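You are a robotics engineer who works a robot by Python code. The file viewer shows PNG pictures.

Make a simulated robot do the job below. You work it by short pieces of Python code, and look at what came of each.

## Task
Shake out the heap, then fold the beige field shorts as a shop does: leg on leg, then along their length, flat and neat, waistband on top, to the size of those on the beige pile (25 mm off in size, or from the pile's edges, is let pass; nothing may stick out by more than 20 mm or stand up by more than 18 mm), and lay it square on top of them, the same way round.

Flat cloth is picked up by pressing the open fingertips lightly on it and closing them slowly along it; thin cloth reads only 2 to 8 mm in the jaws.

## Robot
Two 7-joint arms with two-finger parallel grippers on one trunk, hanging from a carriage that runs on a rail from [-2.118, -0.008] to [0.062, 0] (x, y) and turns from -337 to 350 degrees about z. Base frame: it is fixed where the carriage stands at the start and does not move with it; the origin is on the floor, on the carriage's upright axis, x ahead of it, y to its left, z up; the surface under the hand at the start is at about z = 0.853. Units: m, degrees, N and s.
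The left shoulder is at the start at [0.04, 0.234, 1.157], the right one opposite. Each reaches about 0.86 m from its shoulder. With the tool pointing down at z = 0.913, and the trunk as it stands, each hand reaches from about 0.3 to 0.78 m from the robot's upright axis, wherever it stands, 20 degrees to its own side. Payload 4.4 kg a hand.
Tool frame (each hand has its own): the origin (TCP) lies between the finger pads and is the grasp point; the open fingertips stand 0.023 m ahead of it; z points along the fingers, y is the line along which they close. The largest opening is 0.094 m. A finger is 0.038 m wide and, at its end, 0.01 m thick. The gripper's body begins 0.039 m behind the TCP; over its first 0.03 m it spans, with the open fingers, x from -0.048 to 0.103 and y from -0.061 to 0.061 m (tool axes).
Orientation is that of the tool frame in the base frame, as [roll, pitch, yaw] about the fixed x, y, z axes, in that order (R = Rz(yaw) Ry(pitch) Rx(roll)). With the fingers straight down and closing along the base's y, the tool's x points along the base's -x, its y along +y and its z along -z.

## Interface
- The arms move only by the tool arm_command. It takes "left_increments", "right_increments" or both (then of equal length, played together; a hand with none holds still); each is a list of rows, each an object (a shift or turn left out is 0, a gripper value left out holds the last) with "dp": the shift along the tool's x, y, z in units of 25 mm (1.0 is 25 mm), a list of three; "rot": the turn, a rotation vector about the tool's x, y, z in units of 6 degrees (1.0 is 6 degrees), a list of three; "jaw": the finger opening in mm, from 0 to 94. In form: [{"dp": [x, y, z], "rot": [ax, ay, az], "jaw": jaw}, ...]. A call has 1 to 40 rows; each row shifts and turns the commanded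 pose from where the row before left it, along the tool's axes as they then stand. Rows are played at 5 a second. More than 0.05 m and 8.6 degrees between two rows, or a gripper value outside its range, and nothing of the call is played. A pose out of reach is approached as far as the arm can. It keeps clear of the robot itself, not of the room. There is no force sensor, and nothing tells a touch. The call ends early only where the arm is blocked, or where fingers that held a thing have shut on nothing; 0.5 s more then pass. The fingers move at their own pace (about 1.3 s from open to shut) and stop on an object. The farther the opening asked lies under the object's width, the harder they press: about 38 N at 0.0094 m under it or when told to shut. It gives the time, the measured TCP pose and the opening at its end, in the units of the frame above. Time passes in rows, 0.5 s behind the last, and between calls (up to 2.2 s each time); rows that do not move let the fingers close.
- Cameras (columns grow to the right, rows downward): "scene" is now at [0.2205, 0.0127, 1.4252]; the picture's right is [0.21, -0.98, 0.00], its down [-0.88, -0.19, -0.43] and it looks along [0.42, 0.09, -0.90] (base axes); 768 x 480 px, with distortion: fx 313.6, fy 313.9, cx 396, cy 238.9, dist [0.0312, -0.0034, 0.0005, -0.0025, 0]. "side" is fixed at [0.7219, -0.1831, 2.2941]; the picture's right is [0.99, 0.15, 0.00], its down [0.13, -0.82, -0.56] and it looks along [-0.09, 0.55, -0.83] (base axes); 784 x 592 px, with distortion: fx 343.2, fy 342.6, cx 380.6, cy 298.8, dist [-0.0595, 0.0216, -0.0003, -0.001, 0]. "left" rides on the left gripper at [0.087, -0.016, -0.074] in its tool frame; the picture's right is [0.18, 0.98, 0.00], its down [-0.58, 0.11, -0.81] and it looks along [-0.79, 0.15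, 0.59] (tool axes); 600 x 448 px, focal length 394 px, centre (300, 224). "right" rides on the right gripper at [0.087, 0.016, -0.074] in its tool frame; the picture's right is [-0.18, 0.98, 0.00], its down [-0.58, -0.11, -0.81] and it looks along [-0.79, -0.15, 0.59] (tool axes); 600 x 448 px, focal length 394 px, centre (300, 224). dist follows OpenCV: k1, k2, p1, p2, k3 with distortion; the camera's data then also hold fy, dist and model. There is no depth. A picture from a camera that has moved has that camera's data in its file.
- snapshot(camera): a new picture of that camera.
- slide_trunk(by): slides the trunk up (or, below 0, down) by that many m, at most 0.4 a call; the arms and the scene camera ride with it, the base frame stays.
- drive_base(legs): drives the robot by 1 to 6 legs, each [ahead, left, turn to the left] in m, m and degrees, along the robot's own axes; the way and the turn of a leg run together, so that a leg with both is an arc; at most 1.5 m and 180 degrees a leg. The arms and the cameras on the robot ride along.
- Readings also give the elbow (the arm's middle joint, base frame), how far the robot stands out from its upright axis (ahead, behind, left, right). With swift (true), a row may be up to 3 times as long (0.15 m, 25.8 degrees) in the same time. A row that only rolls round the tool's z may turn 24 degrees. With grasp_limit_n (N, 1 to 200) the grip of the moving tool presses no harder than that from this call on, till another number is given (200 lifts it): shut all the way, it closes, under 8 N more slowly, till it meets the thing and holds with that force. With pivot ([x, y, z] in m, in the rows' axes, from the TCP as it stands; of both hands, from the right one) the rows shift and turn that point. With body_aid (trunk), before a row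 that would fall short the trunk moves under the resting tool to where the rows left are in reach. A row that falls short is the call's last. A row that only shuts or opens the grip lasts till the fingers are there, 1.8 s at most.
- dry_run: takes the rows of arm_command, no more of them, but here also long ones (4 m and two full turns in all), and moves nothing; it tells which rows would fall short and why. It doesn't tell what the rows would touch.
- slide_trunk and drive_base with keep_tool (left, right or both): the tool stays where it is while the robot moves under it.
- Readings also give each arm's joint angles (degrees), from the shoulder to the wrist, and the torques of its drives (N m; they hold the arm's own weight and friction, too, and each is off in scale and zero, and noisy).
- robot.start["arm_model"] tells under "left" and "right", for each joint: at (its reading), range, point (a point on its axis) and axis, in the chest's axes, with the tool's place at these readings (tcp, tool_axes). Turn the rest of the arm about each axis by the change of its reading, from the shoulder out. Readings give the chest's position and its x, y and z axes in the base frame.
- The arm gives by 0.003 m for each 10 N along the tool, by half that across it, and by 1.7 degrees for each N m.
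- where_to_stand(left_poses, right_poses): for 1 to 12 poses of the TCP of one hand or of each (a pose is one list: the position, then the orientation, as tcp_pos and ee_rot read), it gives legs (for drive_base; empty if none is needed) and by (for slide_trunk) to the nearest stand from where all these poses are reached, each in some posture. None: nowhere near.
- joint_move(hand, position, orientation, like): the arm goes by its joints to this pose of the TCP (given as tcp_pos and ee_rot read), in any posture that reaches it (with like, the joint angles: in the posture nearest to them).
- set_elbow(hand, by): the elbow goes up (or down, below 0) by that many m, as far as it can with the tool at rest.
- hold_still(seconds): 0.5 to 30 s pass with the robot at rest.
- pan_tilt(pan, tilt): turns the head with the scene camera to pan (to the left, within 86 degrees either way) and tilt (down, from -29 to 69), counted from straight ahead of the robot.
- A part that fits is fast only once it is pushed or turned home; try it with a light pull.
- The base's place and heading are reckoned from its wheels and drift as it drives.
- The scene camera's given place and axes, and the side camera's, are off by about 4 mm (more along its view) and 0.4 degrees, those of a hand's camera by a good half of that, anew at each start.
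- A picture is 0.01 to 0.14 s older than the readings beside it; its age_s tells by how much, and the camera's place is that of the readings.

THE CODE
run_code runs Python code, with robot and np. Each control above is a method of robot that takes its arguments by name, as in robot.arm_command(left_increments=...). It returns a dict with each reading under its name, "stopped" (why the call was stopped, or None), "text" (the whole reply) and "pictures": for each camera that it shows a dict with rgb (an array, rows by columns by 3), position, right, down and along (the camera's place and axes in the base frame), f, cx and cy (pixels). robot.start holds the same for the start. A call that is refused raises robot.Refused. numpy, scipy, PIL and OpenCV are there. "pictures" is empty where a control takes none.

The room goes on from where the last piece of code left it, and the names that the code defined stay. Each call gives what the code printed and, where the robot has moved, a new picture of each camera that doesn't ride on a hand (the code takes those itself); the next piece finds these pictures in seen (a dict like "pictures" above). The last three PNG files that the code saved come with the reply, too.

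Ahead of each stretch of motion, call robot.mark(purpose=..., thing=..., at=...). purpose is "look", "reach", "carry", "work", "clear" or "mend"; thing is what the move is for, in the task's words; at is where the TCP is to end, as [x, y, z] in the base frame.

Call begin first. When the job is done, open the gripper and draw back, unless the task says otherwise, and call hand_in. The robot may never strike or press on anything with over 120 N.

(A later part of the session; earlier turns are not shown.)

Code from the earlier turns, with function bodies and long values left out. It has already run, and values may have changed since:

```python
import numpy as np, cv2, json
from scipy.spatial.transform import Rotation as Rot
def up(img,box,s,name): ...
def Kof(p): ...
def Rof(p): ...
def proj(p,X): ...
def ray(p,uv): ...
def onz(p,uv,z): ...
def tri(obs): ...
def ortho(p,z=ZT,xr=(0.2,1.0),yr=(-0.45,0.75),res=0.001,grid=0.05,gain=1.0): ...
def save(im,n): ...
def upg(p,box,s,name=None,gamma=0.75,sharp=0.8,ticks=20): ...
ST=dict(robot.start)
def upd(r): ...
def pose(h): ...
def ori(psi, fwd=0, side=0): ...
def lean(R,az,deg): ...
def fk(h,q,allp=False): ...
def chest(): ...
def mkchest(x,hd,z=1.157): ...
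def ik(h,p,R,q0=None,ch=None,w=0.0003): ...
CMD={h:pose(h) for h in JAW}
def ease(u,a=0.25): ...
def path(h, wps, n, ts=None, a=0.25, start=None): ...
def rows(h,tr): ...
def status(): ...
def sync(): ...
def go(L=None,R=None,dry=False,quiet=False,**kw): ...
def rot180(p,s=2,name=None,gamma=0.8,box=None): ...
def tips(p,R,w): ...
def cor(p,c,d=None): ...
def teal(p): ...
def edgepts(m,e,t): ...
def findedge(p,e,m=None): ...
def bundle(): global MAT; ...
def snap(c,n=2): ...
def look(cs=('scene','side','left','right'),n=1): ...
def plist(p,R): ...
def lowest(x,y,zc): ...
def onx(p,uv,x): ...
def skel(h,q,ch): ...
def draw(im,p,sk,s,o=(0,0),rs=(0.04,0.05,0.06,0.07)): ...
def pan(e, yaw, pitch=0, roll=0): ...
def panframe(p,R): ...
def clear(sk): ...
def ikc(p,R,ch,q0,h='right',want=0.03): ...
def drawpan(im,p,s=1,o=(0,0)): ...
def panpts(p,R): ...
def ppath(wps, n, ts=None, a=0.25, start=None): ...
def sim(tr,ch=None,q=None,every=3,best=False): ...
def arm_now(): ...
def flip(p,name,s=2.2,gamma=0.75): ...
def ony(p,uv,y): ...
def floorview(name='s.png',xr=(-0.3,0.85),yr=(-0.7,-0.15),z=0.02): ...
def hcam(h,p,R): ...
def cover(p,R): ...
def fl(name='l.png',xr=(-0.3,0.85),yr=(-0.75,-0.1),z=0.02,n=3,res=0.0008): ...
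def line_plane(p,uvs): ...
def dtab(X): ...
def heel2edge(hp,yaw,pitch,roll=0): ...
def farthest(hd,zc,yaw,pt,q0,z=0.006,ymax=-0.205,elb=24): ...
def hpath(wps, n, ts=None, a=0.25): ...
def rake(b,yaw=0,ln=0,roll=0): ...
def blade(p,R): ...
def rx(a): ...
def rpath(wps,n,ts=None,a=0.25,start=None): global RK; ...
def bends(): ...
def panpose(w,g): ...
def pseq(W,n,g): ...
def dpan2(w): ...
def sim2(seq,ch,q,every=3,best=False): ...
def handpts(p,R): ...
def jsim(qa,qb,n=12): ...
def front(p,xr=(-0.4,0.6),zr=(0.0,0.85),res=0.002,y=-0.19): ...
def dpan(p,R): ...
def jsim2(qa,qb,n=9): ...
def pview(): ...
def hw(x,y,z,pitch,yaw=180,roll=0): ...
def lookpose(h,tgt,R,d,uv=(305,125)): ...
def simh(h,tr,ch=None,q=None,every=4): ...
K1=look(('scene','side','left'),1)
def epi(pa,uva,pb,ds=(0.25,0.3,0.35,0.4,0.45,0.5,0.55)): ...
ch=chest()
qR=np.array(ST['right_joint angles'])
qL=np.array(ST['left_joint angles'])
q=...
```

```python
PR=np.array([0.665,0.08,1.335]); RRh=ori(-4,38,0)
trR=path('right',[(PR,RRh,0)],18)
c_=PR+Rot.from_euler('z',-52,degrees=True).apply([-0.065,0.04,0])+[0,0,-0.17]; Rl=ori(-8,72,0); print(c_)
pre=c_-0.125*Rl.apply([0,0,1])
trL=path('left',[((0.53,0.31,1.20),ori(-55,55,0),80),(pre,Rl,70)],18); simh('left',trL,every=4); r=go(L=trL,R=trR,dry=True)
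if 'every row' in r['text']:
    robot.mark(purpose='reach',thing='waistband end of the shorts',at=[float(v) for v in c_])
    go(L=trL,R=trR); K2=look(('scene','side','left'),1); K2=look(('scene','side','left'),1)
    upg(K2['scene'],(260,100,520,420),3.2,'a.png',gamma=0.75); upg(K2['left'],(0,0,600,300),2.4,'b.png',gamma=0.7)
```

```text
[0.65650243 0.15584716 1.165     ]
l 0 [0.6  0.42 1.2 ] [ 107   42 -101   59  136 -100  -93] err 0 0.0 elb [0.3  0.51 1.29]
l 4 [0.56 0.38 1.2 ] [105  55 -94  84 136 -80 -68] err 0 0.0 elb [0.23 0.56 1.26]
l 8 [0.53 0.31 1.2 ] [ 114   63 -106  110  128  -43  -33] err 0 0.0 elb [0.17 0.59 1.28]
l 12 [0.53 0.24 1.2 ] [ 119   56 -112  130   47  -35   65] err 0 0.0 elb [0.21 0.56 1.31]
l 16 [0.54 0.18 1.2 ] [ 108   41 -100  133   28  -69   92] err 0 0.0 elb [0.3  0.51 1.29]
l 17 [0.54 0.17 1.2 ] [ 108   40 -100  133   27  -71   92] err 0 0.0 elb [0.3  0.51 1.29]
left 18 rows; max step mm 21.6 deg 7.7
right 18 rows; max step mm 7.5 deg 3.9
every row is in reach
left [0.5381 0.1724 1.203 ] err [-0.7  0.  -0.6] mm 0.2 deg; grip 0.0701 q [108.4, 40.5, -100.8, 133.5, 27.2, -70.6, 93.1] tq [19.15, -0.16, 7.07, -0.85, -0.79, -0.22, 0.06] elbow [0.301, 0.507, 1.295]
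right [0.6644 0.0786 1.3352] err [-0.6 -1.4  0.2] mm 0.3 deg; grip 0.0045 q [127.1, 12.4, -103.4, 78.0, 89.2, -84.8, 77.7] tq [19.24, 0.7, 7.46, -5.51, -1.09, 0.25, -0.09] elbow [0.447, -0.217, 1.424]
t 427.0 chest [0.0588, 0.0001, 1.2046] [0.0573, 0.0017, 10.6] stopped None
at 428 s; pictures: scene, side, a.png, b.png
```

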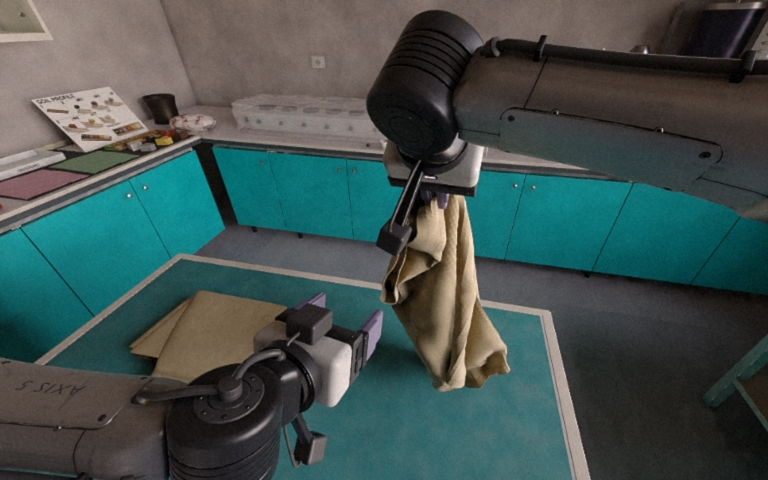

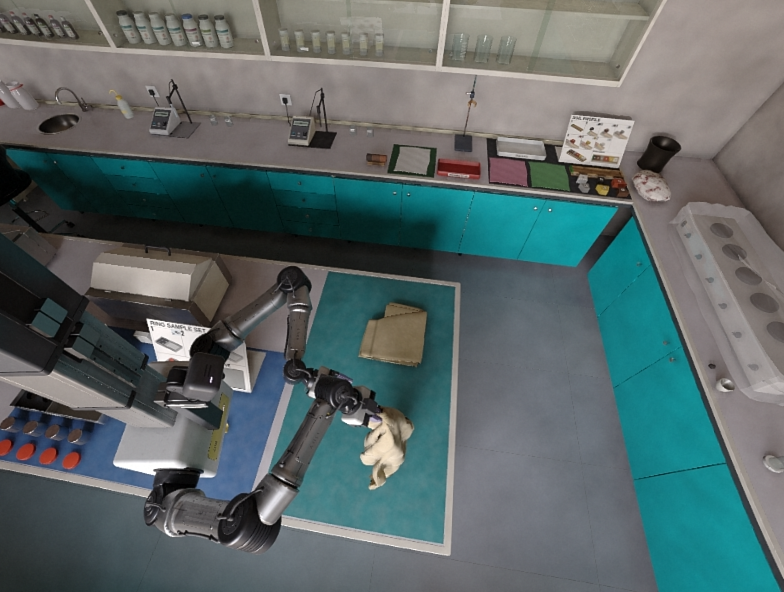

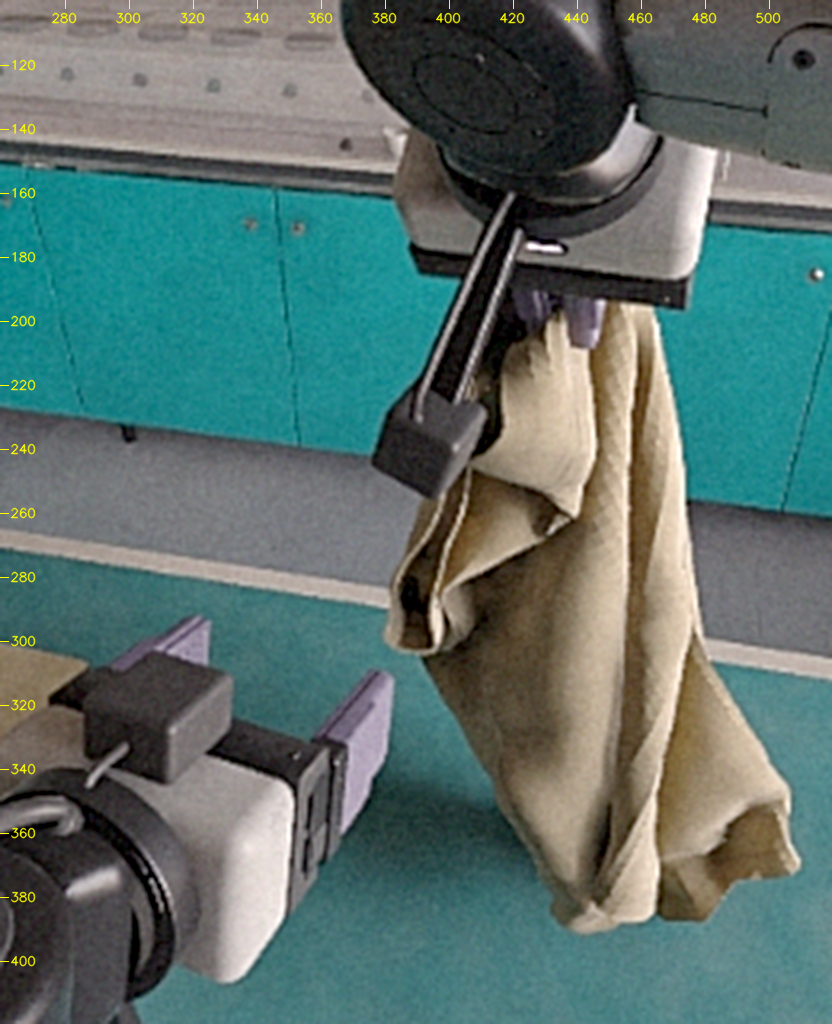

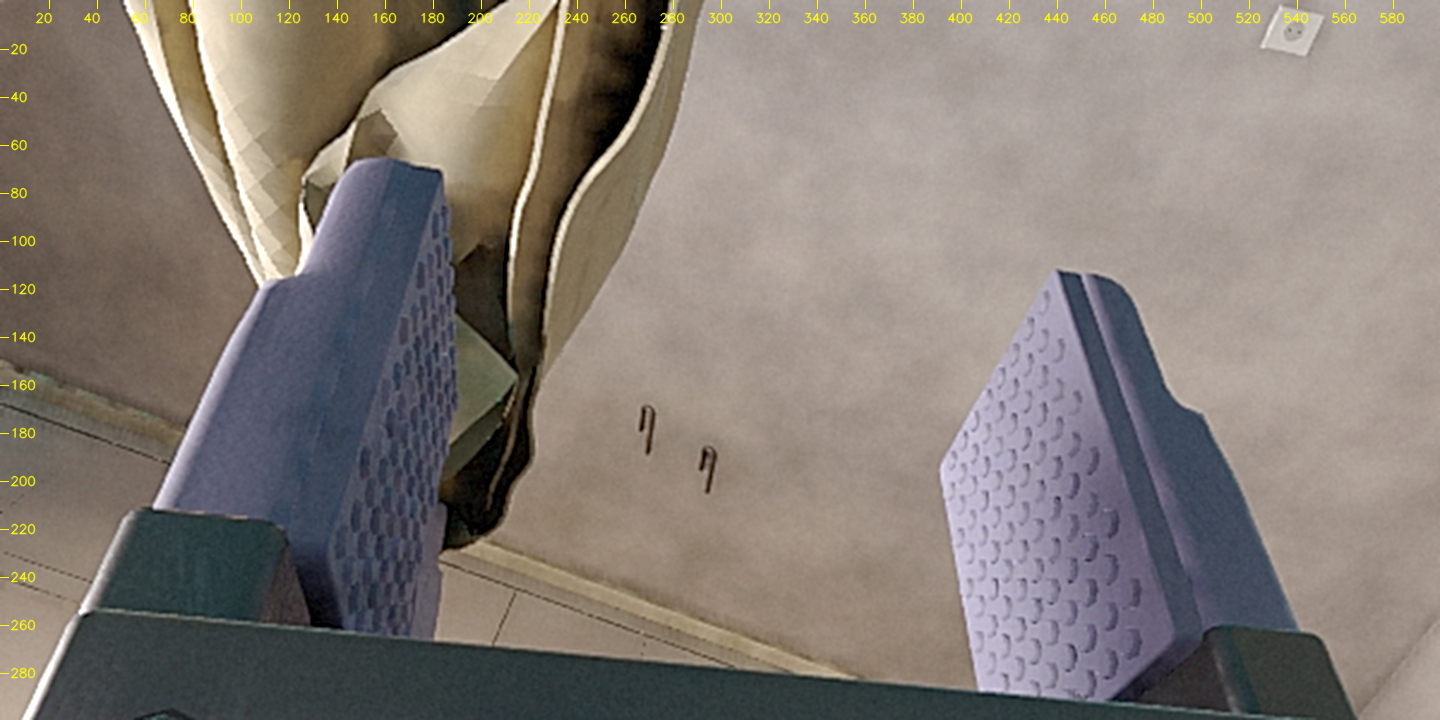

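```python
K2=look(('scene','left'),1)
upg(K2['scene'],(360,220,460,320),8,'a.png',gamma=0.75,ticks=10); upg(K2['left'],(150,0,330,240),4,'b.png',gamma=0.7)
def match(pa,uva,pb,curve):
    c=np.array(curve,float); s=np.r_[0,np.cumsum(np.linalg.norm(np.diff(c,axis=0),axis=1))]; u=np.linspace(-25,s[-1],300)
    from scipy.interpolate import interp1d
    C=interp1d(s,c,axis=0,fill_value='extrapolate')(u); best=None
    for uv in C:
        X,e=tri([(pa,np.array(uva,float)),(pb,uv)]); err=np.abs(np.array(e)).sum()
        if best is None or err<best[0]: best=(err,X,uv)
    return best
OUT=[(279,5),(272,25),(262,50),(245,72),(233,95),(228,130),(222,165),(220,195),(205,215)]; INN=[(233,3),(228,40),(222,70),(214,95),(212,135)]
for uv in [(397,256),(391,270),(384,283),(381,297)]: b=match(K2['scene'],uv,K2['left'],OUT); print('out',uv,round(b[0],1),np.round(b[1],3),np.round(b[2]))
for uv in [(406,248),(403,262),(398,278),(394,290),(397,302)]: b=match(K2['scene'],uv,K2['left'],INN); print('in',uv,round(b[0],1),np.round(b[1],3),np.round(b[2]))
```

```text
out (397, 256) 0.0 [0.69  0.136 1.196] [265.  43.]
out (391, 270) 0.0 [0.671 0.142 1.181] [273.  23.]
out (384, 283) 0.1 [0.607 0.136 1.213] [229. 121.]
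out (381, 297) 2.9 [0.597 0.138 1.196] [235.  92.]
in (406, 248) 0.0 [0.658 0.116 1.239] [212. 125.]
in (403, 262) 0.0 [0.649 0.118 1.22 ] [214.  99.]
in (398, 278) 0.0 [0.643 0.124 1.193] [226.  50.]
in (394, 290) 0.0 [0.632 0.128 1.178] [231.  21.]
in (397, 302) 18.4 [0.629 0.126 1.159] [236. -22.]
at 428 s; pictures: a.png, b.png
```

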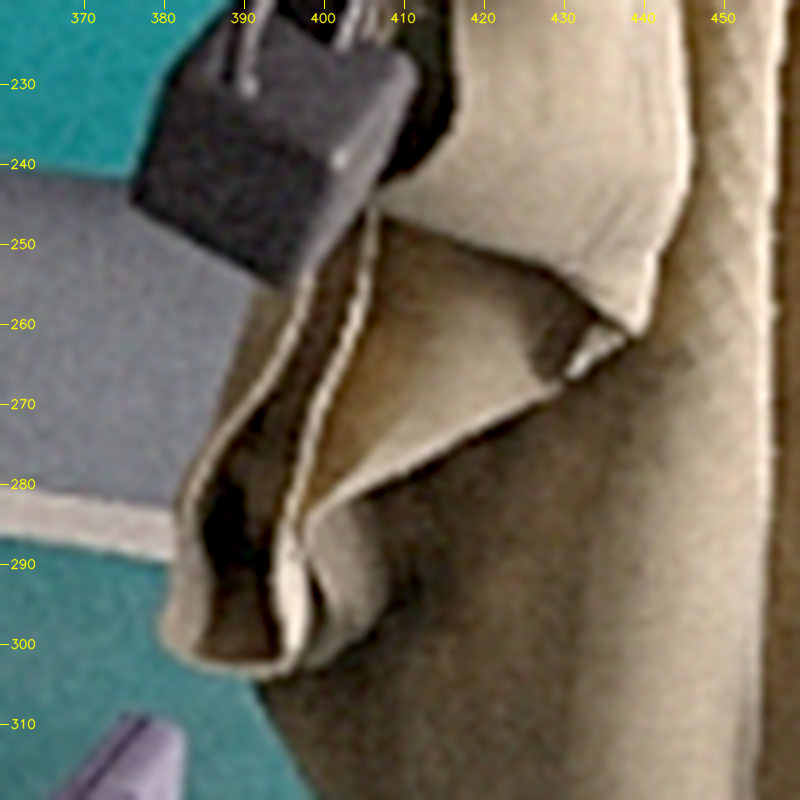

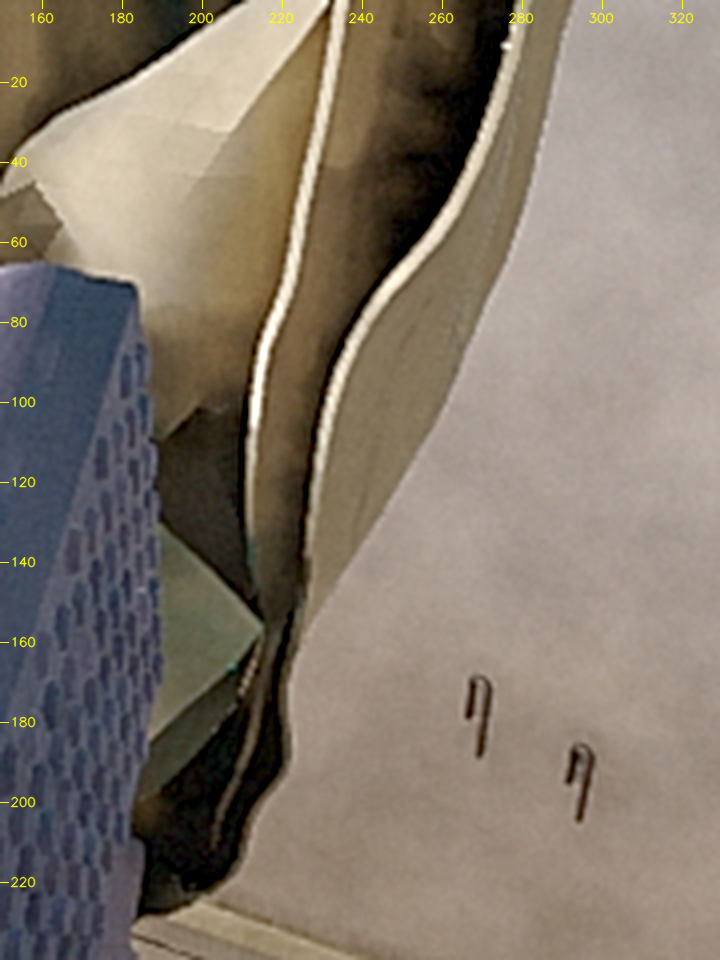

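```python
Rl=ori(-15,66,0); zl=Rl.apply([0,0,1]); E1=np.array([0.637,0.134,1.183])
tr=path('left',[(E1-0.035*zl,Rl,78)],7); simh('left',tr,every=6); r=go(L=tr,dry=True)
if 'every row' in r['text']:
    go(L=tr); K3=look(('scene','left'),1)
    upg(K3['scene'],(330,220,470,350),7,'a.png',gamma=0.75,ticks=10); upg(K3['left'],(0,0,600,300),2.4,'b.png',gamma=0.7)
```

```text
l 0 [0.54 0.17 1.2 ] [ 108   40 -100  133   28  -70   92] err 0 0.0 elb [0.3  0.51 1.29]
l 6 [0.61 0.14 1.2 ] [105  35 -97 118  37 -58  80] err 0 0.0 elb [0.33 0.48 1.28]
left 7 rows; max step mm 14.1 deg 1.8
every row is in reach
left [0.606  0.1423 1.1963] err [-0.1  0.  -0.9] mm 0.1 deg; grip 0.0781 q [108.3, 34.1, -101.6, 118.0, 36.5, -55.7, 83.2] tq [20.97, 0.87, 8.53, -1.05, -0.64, -0.11, 0.16] elbow [0.329, 0.477, 1.3011]
right [0.6643 0.0788 1.3352] err [-0.7 -1.2  0.2] mm 0.3 deg; grip 0.0045 q [127.1, 12.3, -103.3, 78.0, 89.2, -84.8, 77.5] tq [19.39, 1.09, 7.52, -5.29, -1.12, 0.31, -0.11] elbow [0.446, -0.217, 1.423]
t 430.1 chest [0.0588, 0.0002, 1.2041] [0.0574, 0.0017, 10.6] stopped None
at 430 s; pictures: scene, side, a.png, b.png
```

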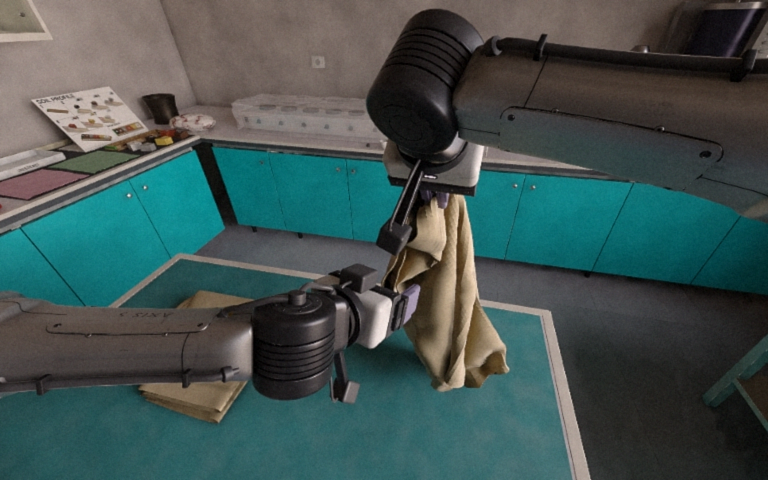

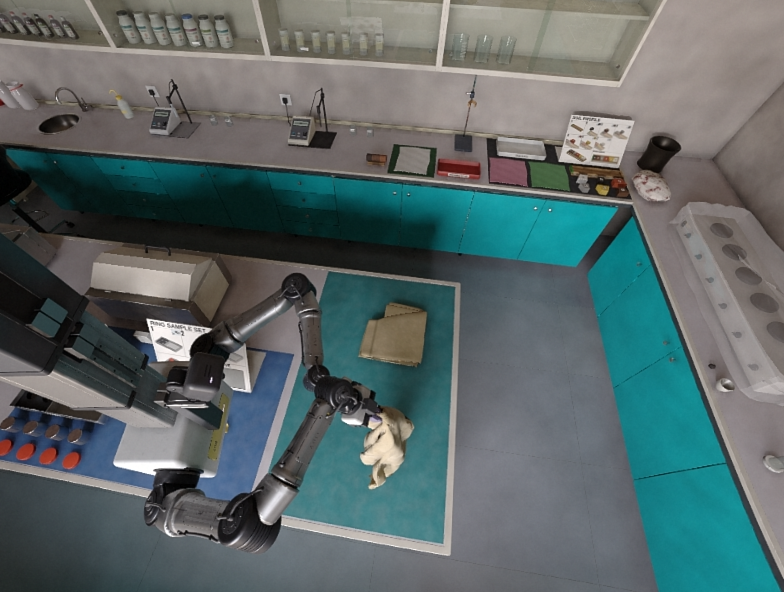

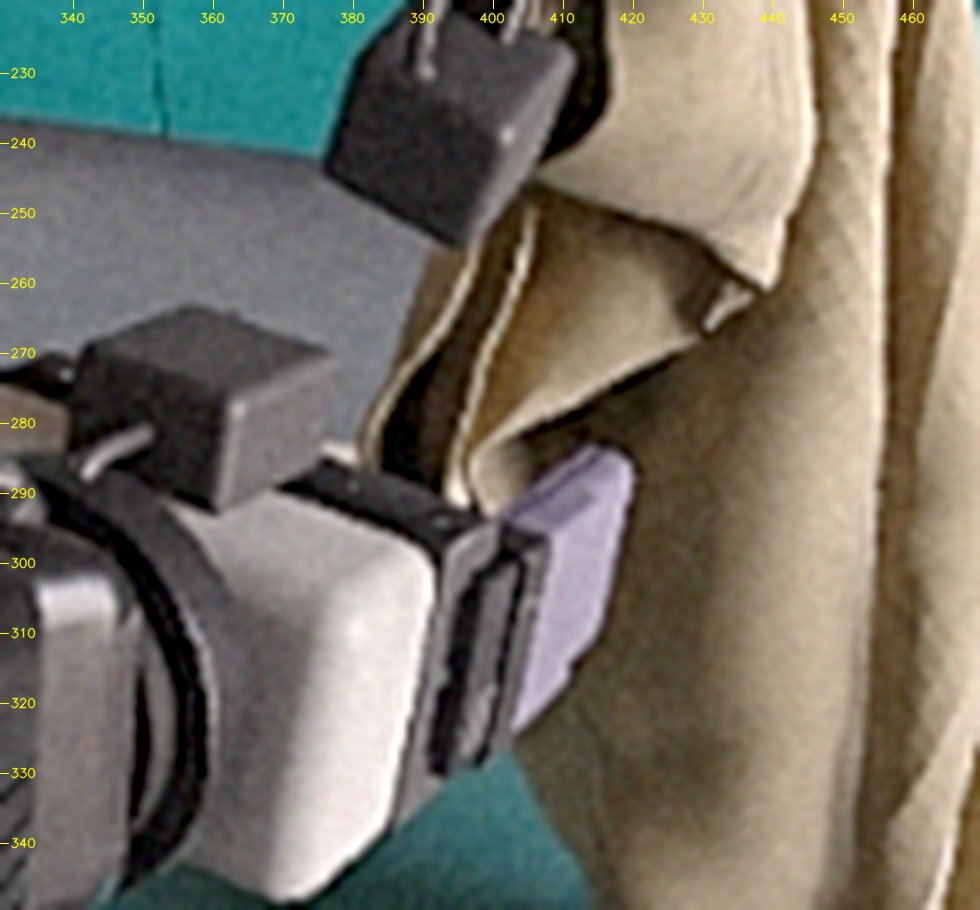

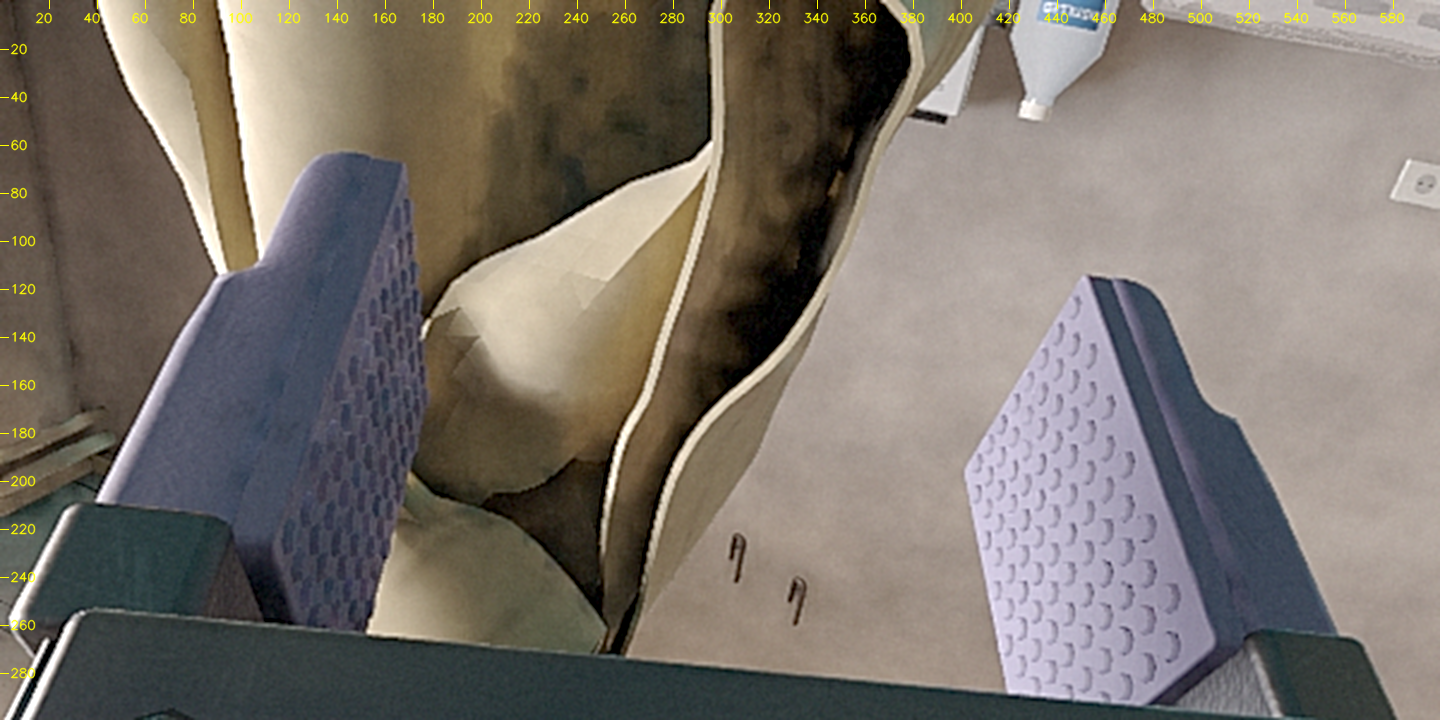

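```python
pl_,Rl_=pose('left')
def tf(X): return np.round(Rl_.inv().apply(X-pl_)*1000)
for n,a_,b_,c2 in [('inner junction',(232,0),(297,60),(396,285)),('inner kink',(216,85),(260,178),None),('outer kink',(245,72),(298,166),None),('fold tip',(160,45),(190,128),(433,262))]:
    obs=[(K2['left'],np.array(a_,float)),(K3['left'],np.array(b_,float))]+([(K2['scene'],np.array(c2,float))] if c2 else [])
    X,e=tri(obs); print(n,np.round(X,3),tf(X),e)
X,e=tri([(K3['left'],np.array([381.,25])),(K2['scene'],np.array([380.,298]))]); print('outer corner',np.round(X,3),tf(X),e)
X,e=tri([(K3['left'],np.array([297.,0])),(K2['scene'],np.array([396.,298]))]); print('inner low',np.round(X,3),tf(X),e)
```

```text
inner junction [0.65  0.126 1.169] [ 6. -4. 54.] [array([ 5.9, -4.6]), array([-1.5, 10. ]), array([1.5, 0.9])]
inner kink [0.646 0.12  1.211] [-32. -12.  34.] [array([0.3, 0. ]), array([-0.4, -0. ])]
outer kink [0.638 0.135 1.2  ] [-17.   1.  29.] [array([-0.2,  0.1]), array([ 0.3, -0.1])]
fold tip [0.675 0.077 1.206] [-43. -45.  73.] [array([-2.7,  1.8]), array([ 1.9, -2.7]), array([-0.4, -0.2])]
outer corner [0.638 0.152 1.15 ] [31. 18. 45.] [array([-0.8, -0.5]), array([-0.2, -0.1])]
inner low [0.644 0.126 1.148] [27. -6. 57.] [array([4.1, 2.9]), array([0.8, 0.5])]
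at 430 s; pictures: none, as the robot has not moved
```

```python
GL=pl_+Rl_.apply([0.012,0.004,0.063])
tr=path('left',[(pl_+Rl_.apply([0.010,0.004,0.025]),Rl,70),(GL,Rl,66)],7); go(L=tr); K4=look(('scene','left'),1)
upg(K4['scene'],(330,220,470,350),7,'a.png',gamma=0.75,ticks=10); upg(K4['left'],(0,0,600,300),2.4,'b.png',gamma=0.7)
```

```text
left [0.657  0.1326 1.1582] err [-0.9  0.2 -1.5] mm 0.2 deg; grip 0.0661 q [102.7, 29.2, -102.8, 107.9, 32.1, -50.7, 82.5] tq [22.77, 1.67, 9.1, -0.61, -0.66, -0.04, 0.21] elbow [0.356, 0.453, 1.274]
right [0.6644 0.0788 1.3351] err [-0.6 -1.2  0.1] mm 0.3 deg; grip 0.0045 q [127.1, 12.4, -103.4, 78.1, 89.2, -84.7, 77.7] tq [19.58, 1.11, 7.37, -5.33, -1.15, 0.28, -0.12] elbow [0.447, -0.217, 1.424]
t 432.0 chest [0.0587, 0.0002, 1.2052] [0.0573, 0.0017, 10.6] stopped None
at 433 s; pictures: scene, side, a.png, b.png
```

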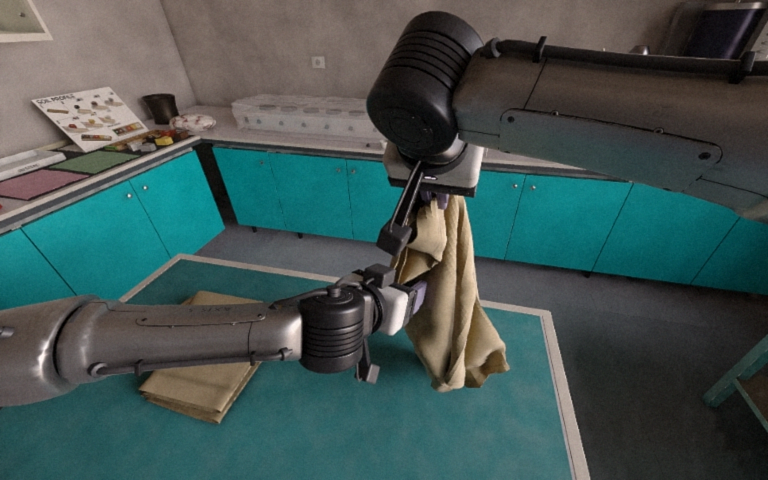

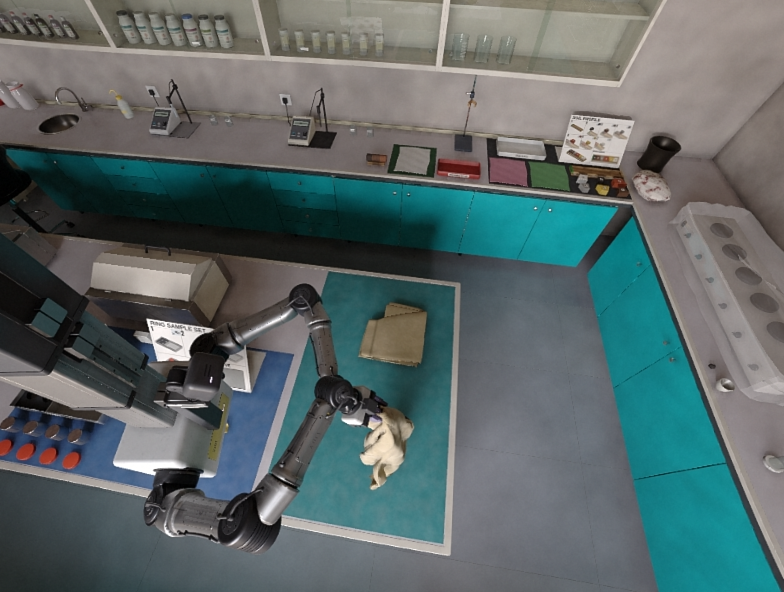

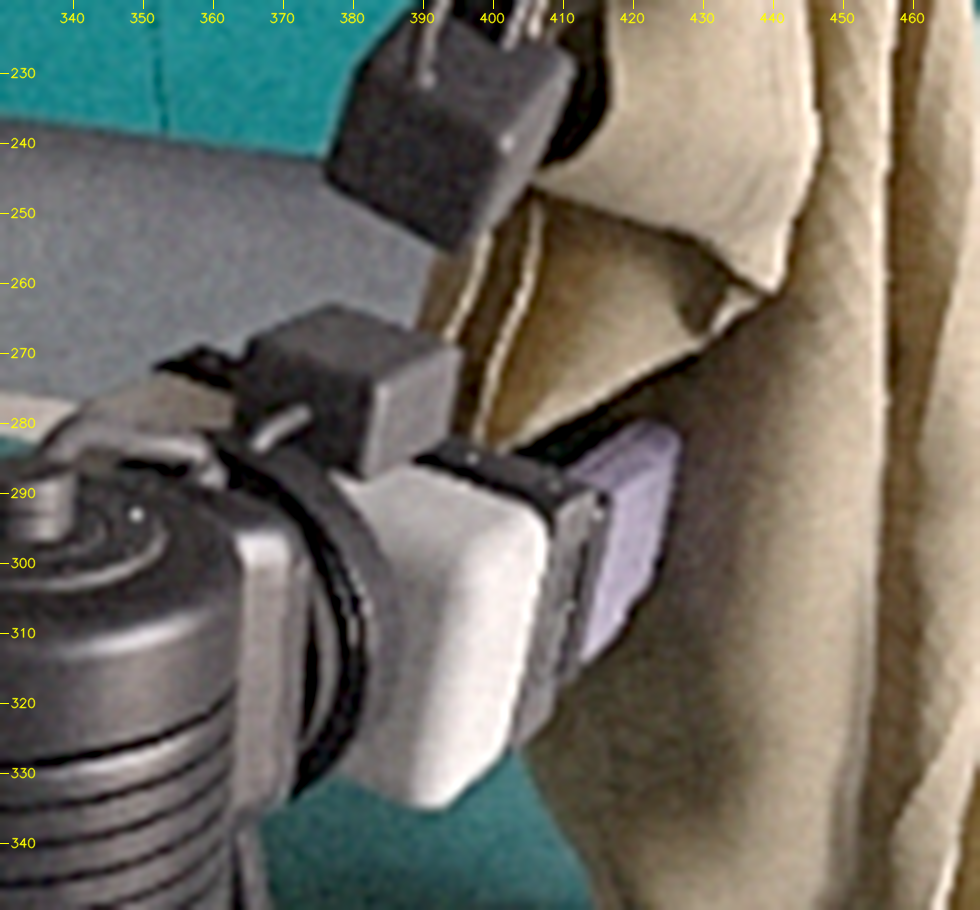

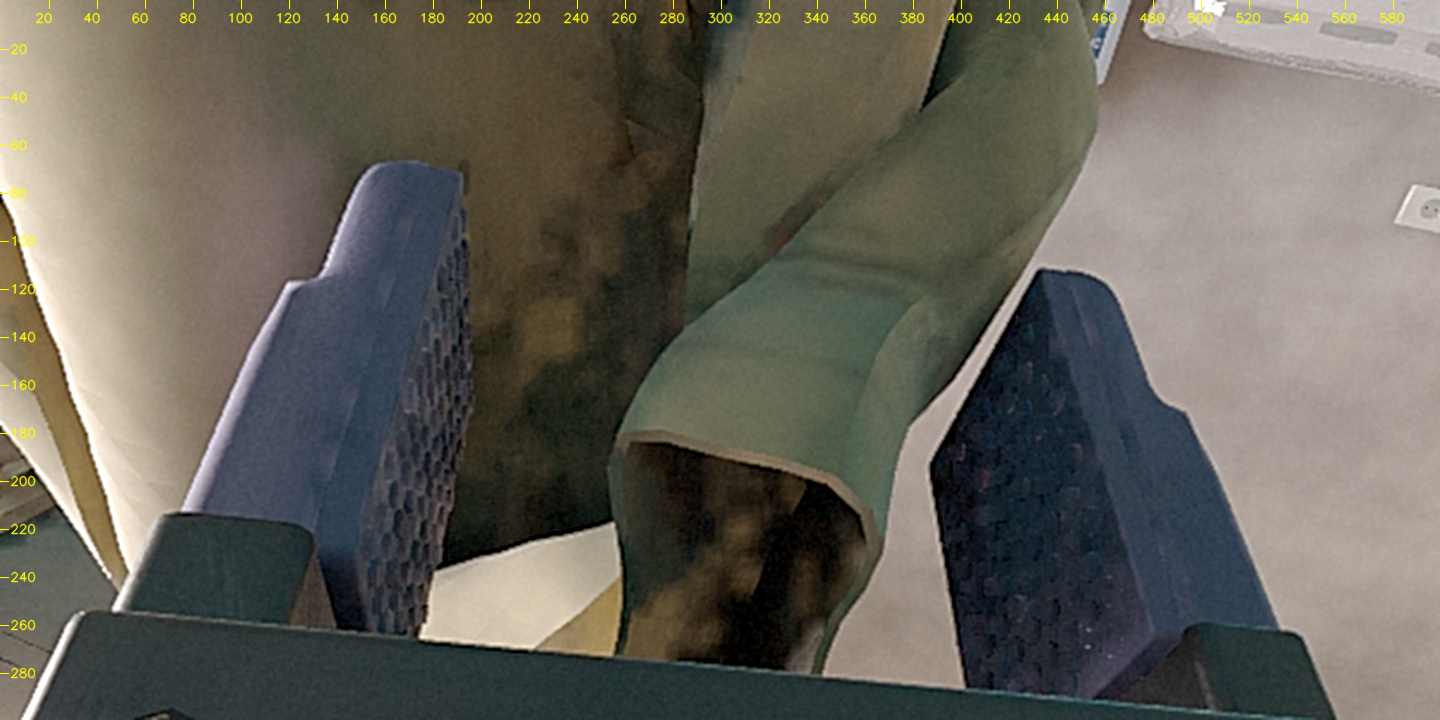

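```python
GL2=GL+Rl.apply([-0.003,0.003,0.003])
go(L=[(GL+(GL2-GL)*min(1,(i+1)/2),Rl,j) for i,j in enumerate((52,38,24,12))]+[(GL2,Rl,0.)]); K5=look(('scene','left'),1)
upg(K5['scene'],(330,220,470,350),7,'a.png',gamma=0.75,ticks=10); upg(K5['left'],(0,0,600,300),2.4,'b.png',gamma=0.7)
```

```text
left [0.6623 0.1341 1.1601] err [-0.2 -0.2 -1.1] mm 0.3 deg; grip 0.0048 q [102.7, 29.1, -102.7, 106.7, 32.8, -49.8, 81.6] tq [23.15, 1.7, 9.11, -0.86, -0.45, 0.03, 0.11] elbow [0.356, 0.452, 1.274]
right [0.6644 0.0788 1.3352] err [-0.6 -1.2  0.2] mm 0.3 deg; grip 0.0045 q [127.1, 12.4, -103.4, 78.1, 89.2, -84.8, 77.7] tq [19.72, 0.91, 7.52, -5.46, -1.08, 0.28, -0.14] elbow [0.447, -0.217, 1.424]
t 436.9 chest [0.0588, 0.0002, 1.2052] [0.0574, 0.0017, 10.6] stopped None
at 437 s; pictures: scene, side, a.png, b.png
```

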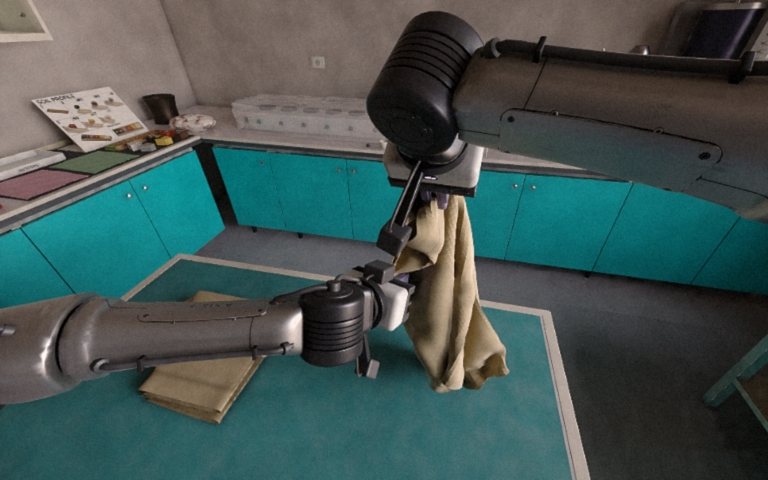

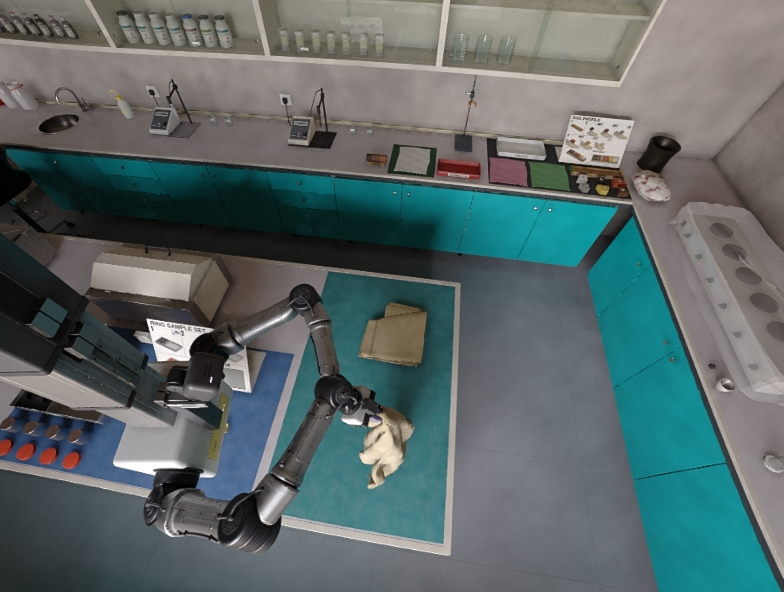

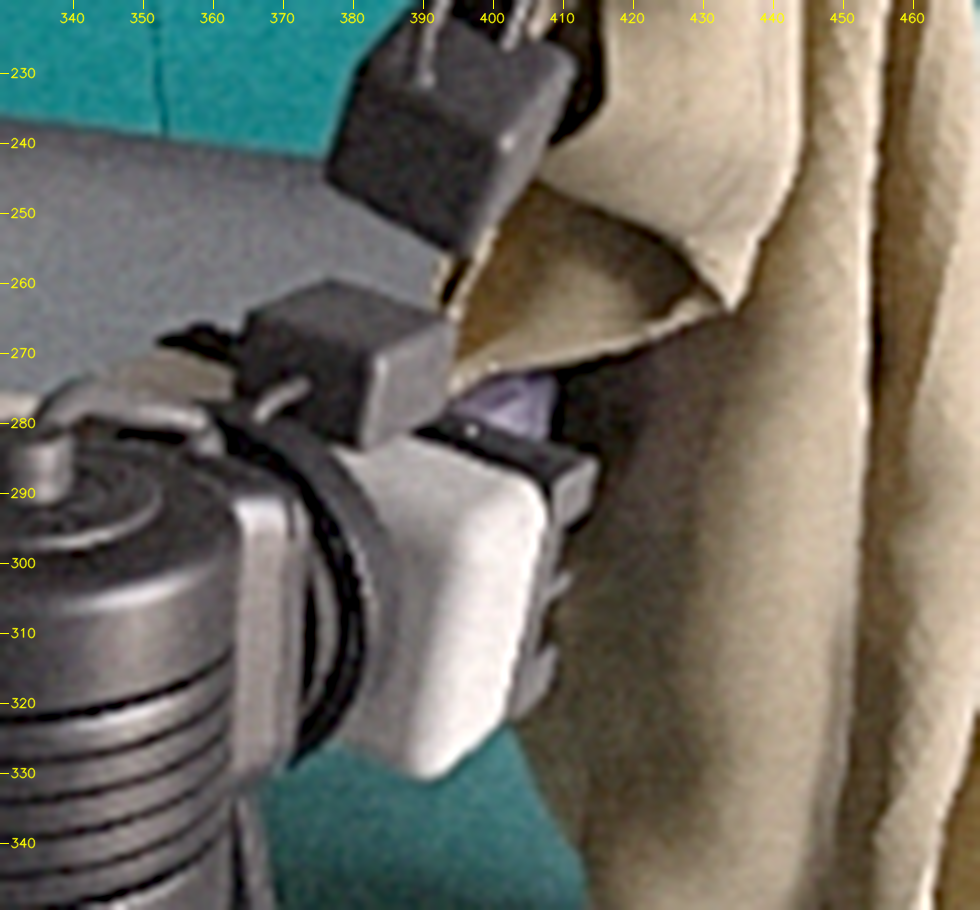

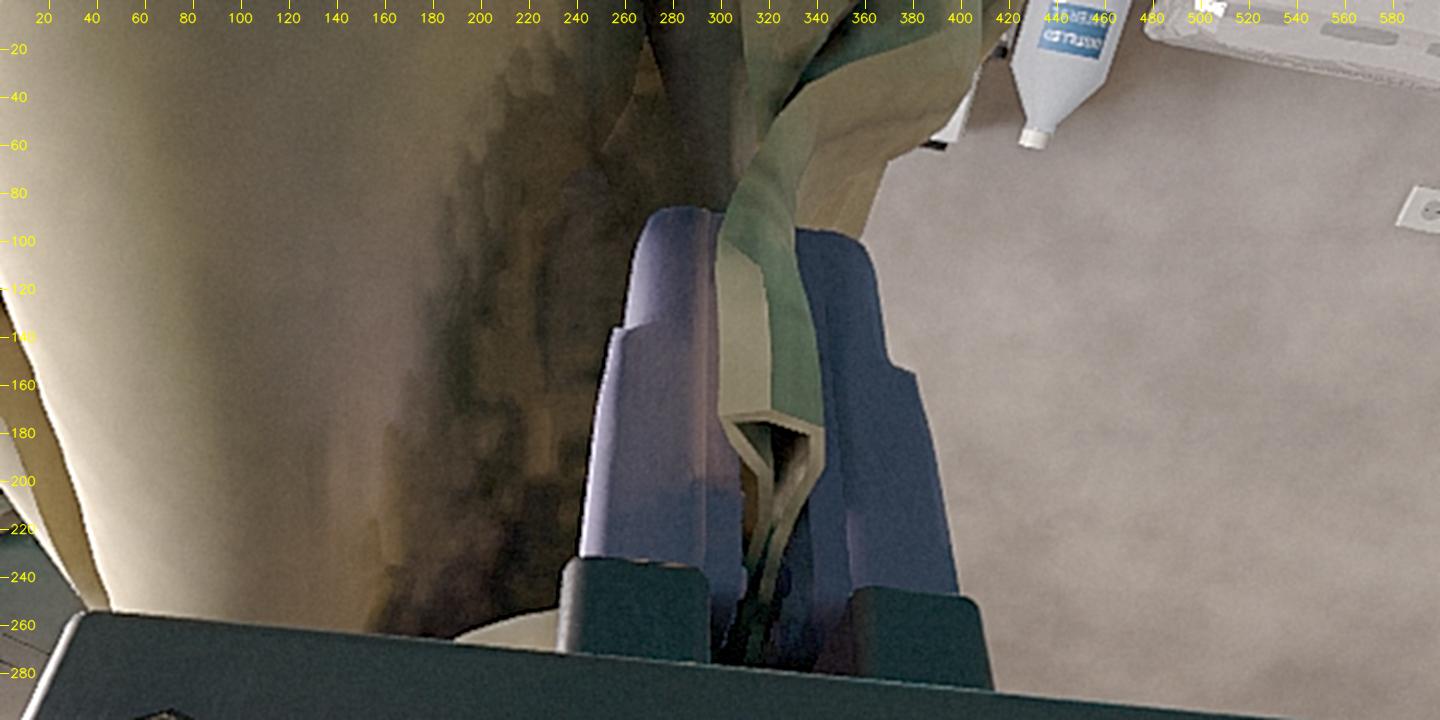

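```python
trL=path('left',[((0.645,0.21,1.22),ori(-40,45,15),0),((0.62,0.235,1.31),ori(-68,15,32),0),((0.61,0.215,1.37),ori(-85,-5,42),0)],18)
trR=path('right',[((0.655,0.075,1.31),ori(15,38,0),0),((0.635,0.075,1.285),ori(40,38,0),0)],18)
print([int(np.linalg.norm(a[0]-b[0])*1000) for a,b in zip(trL,trR)]); simh('left',trL,every=4); simh('right',trR,every=17); r=go(L=trL,R=trR,dry=True)
if 'every row' in r['text']:
    robot.mark(purpose='work',thing='beige field shorts (shake out)',at=[0.61,0.215,1.37])
    go(L=trL,R=trR); K=look(('scene','left'),1); upg(K['left'],(0,0,600,300),2.4,'b.png',gamma=0.7)
```

```text
[181, 179, 176, 172, 170, 167, 165, 161, 159, 158, 159, 160, 162, 163, 163, 164, 165, 165]
l 0 [0.66 0.14 1.16] [ 103   29 -102  107   34  -50   80] err 0 0.0 elb [0.35 0.45 1.27]
l 4 [0.65 0.18 1.19] [ 109   36 -103  105   60  -43   45] err 0 0.0 elb [0.32 0.48 1.3 ]
l 8 [0.64 0.22 1.24] [114  37 -99  98  88 -57   1] err 0 0.0 elb [0.3  0.49 1.33]
l 12 [0.62 0.23 1.31] [119  33 -93  93  90 -78 -22] err 0 0.0 elb [0.31 0.47 1.37]
l 16 [0.61 0.22 1.37] [121  28 -87  92  80 -89 -30] err 0 0.0 elb [0.32 0.44 1.39]
l 17 [0.61 0.22 1.37] [121  28 -87  92  80 -89 -31] err 0 0.0 elb [0.32 0.44 1.39]
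r 0 [0.66 0.08 1.33] [ 127   12 -103   78   89  -85   77] err 0 0.0 elb [ 0.45 -0.22  1.42]
r 17 [0.63 0.08 1.28] [ 124   25 -104   95   96  -60   43] err 0 0.0 elb [ 0.46 -0.3   1.4 ]
left 18 rows; max step mm 19.7 deg 6.6
right 18 rows; max step mm 4.7 deg 3.3
every row is in reach
left [0.6102 0.2135 1.3664] err [ 0.2 -1.5 -3.6] mm 0.4 deg; grip 0.0048 q [141.2, 24.2, -116.8, 92.1, 97.5, -68.3, -30.0] tq [24.12, 2.78, 7.33, -8.26, -1.18, -0.11, 0.01] elbow [0.26, 0.406, 1.472]
right [0.6343 0.0756 1.2883] err [-0.7  0.6  3.3] mm 0.5 deg; grip 0.0046 q [118.8, 26.1, -95.5, 94.5, 91.5, -65.7, 43.2] tq [15.96, -0.34, 6.08, -2.89, -0.55, -0.28, -0.31] elbow [0.469, -0.301, 1.372]
t 441.3 chest [0.0588, 0.0002, 1.2054] [0.0574, 0.0017, 10.6] stopped None
at 442 s; pictures: scene, side, b.png
```

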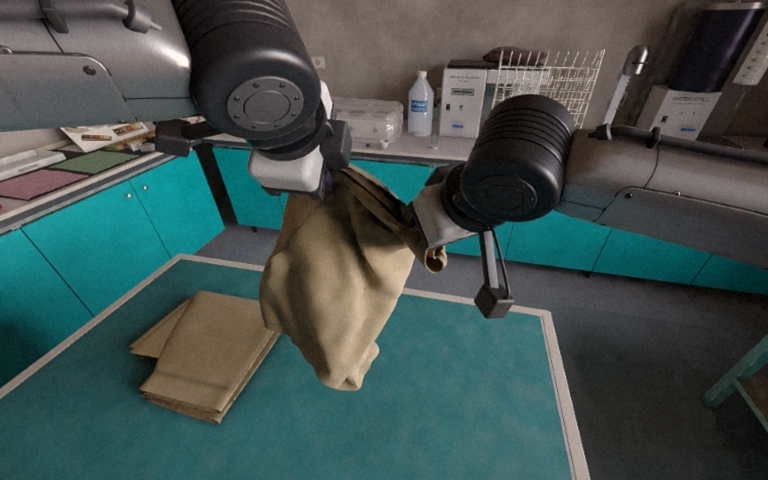

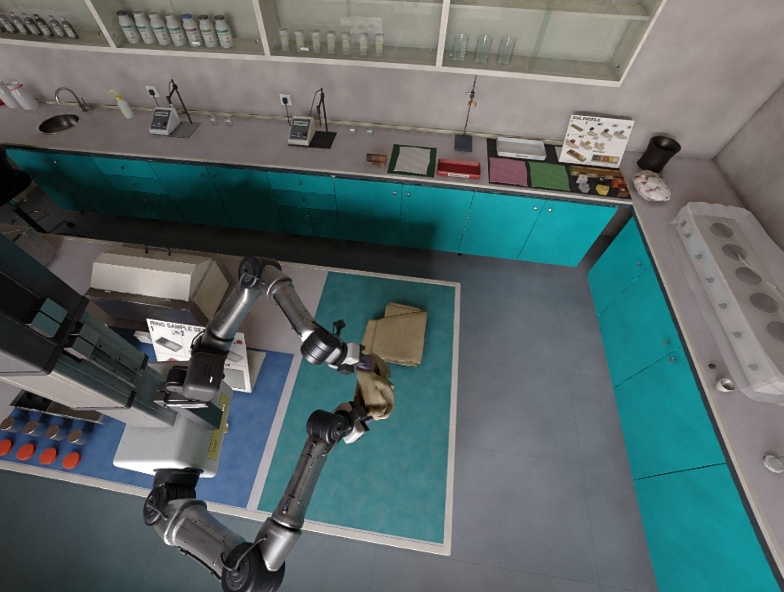

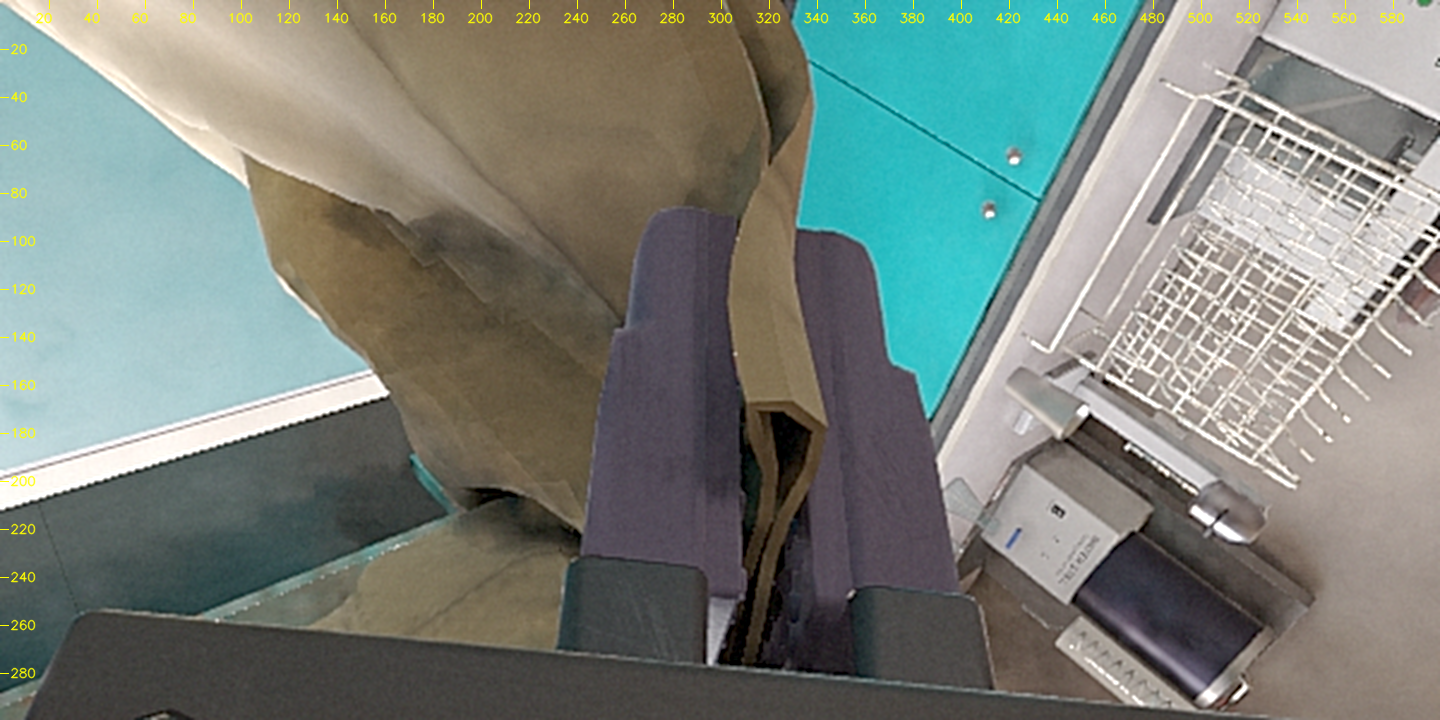

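```python
pR_,RR_=CMD['right']; pL_,RL_=CMD['left']
robot.mark(purpose='clear',thing='beige field shorts',at=[0.50,-0.10,1.30])
go(R=[(pR_,RR_,55.)],quiet=True)
zr=RR_.apply([0,0,1])
trR=path('right',[(pR_-0.05*zr+[0,-0.02,0],RR_,70),((0.52,-0.13,1.28),ori(55,45,0),80)],12)
trL=path('left',[((0.61,0.18,1.44),ori(-90,-20,45),0)],12); r=go(L=trL,R=trR,dry=True)
if 'every row' in r['text']:
    go(L=trL,R=trR); K=look(('scene','left','right','side'),1); upg(K['scene'],(240,60,520,460),2.6,'a.png',gamma=0.75); save(np.hstack([K['left']['rgb'],K['right']['rgb']]),'b.png')
```

```text
left 12 rows; max step mm 8.7 deg 1.4
right 12 rows; max step mm 30.8 deg 2.4
every row is in reach
left [0.6096 0.1804 1.4388] err [-0.4  0.4 -1.2] mm 0.1 deg; grip 0.0048 q [146.2, 13.8, -117.0, 81.2, 97.7, -78.2, -33.5] tq [19.34, 3.7, 5.63, -6.75, -0.92, 0.17, 0.0] elbow [0.258, 0.339, 1.505]
right [ 0.5203 -0.1313  1.2796] err [ 0.3 -1.3 -0.4] mm 0.3 deg; grip 0.0792 q [119.9, 66.5, -88.1, 128.0, 101.7, -62.9, 22.7] tq [12.0, -6.21, 7.05, -3.5, -0.31, 0.56, -0.12] elbow [0.353, -0.52, 1.294]
t 447.8 chest [0.0589, 0.0003, 1.2049] [0.0574, 0.0016, 10.6] stopped None
at 450 s; pictures: scene, side, a.png, b.png
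```

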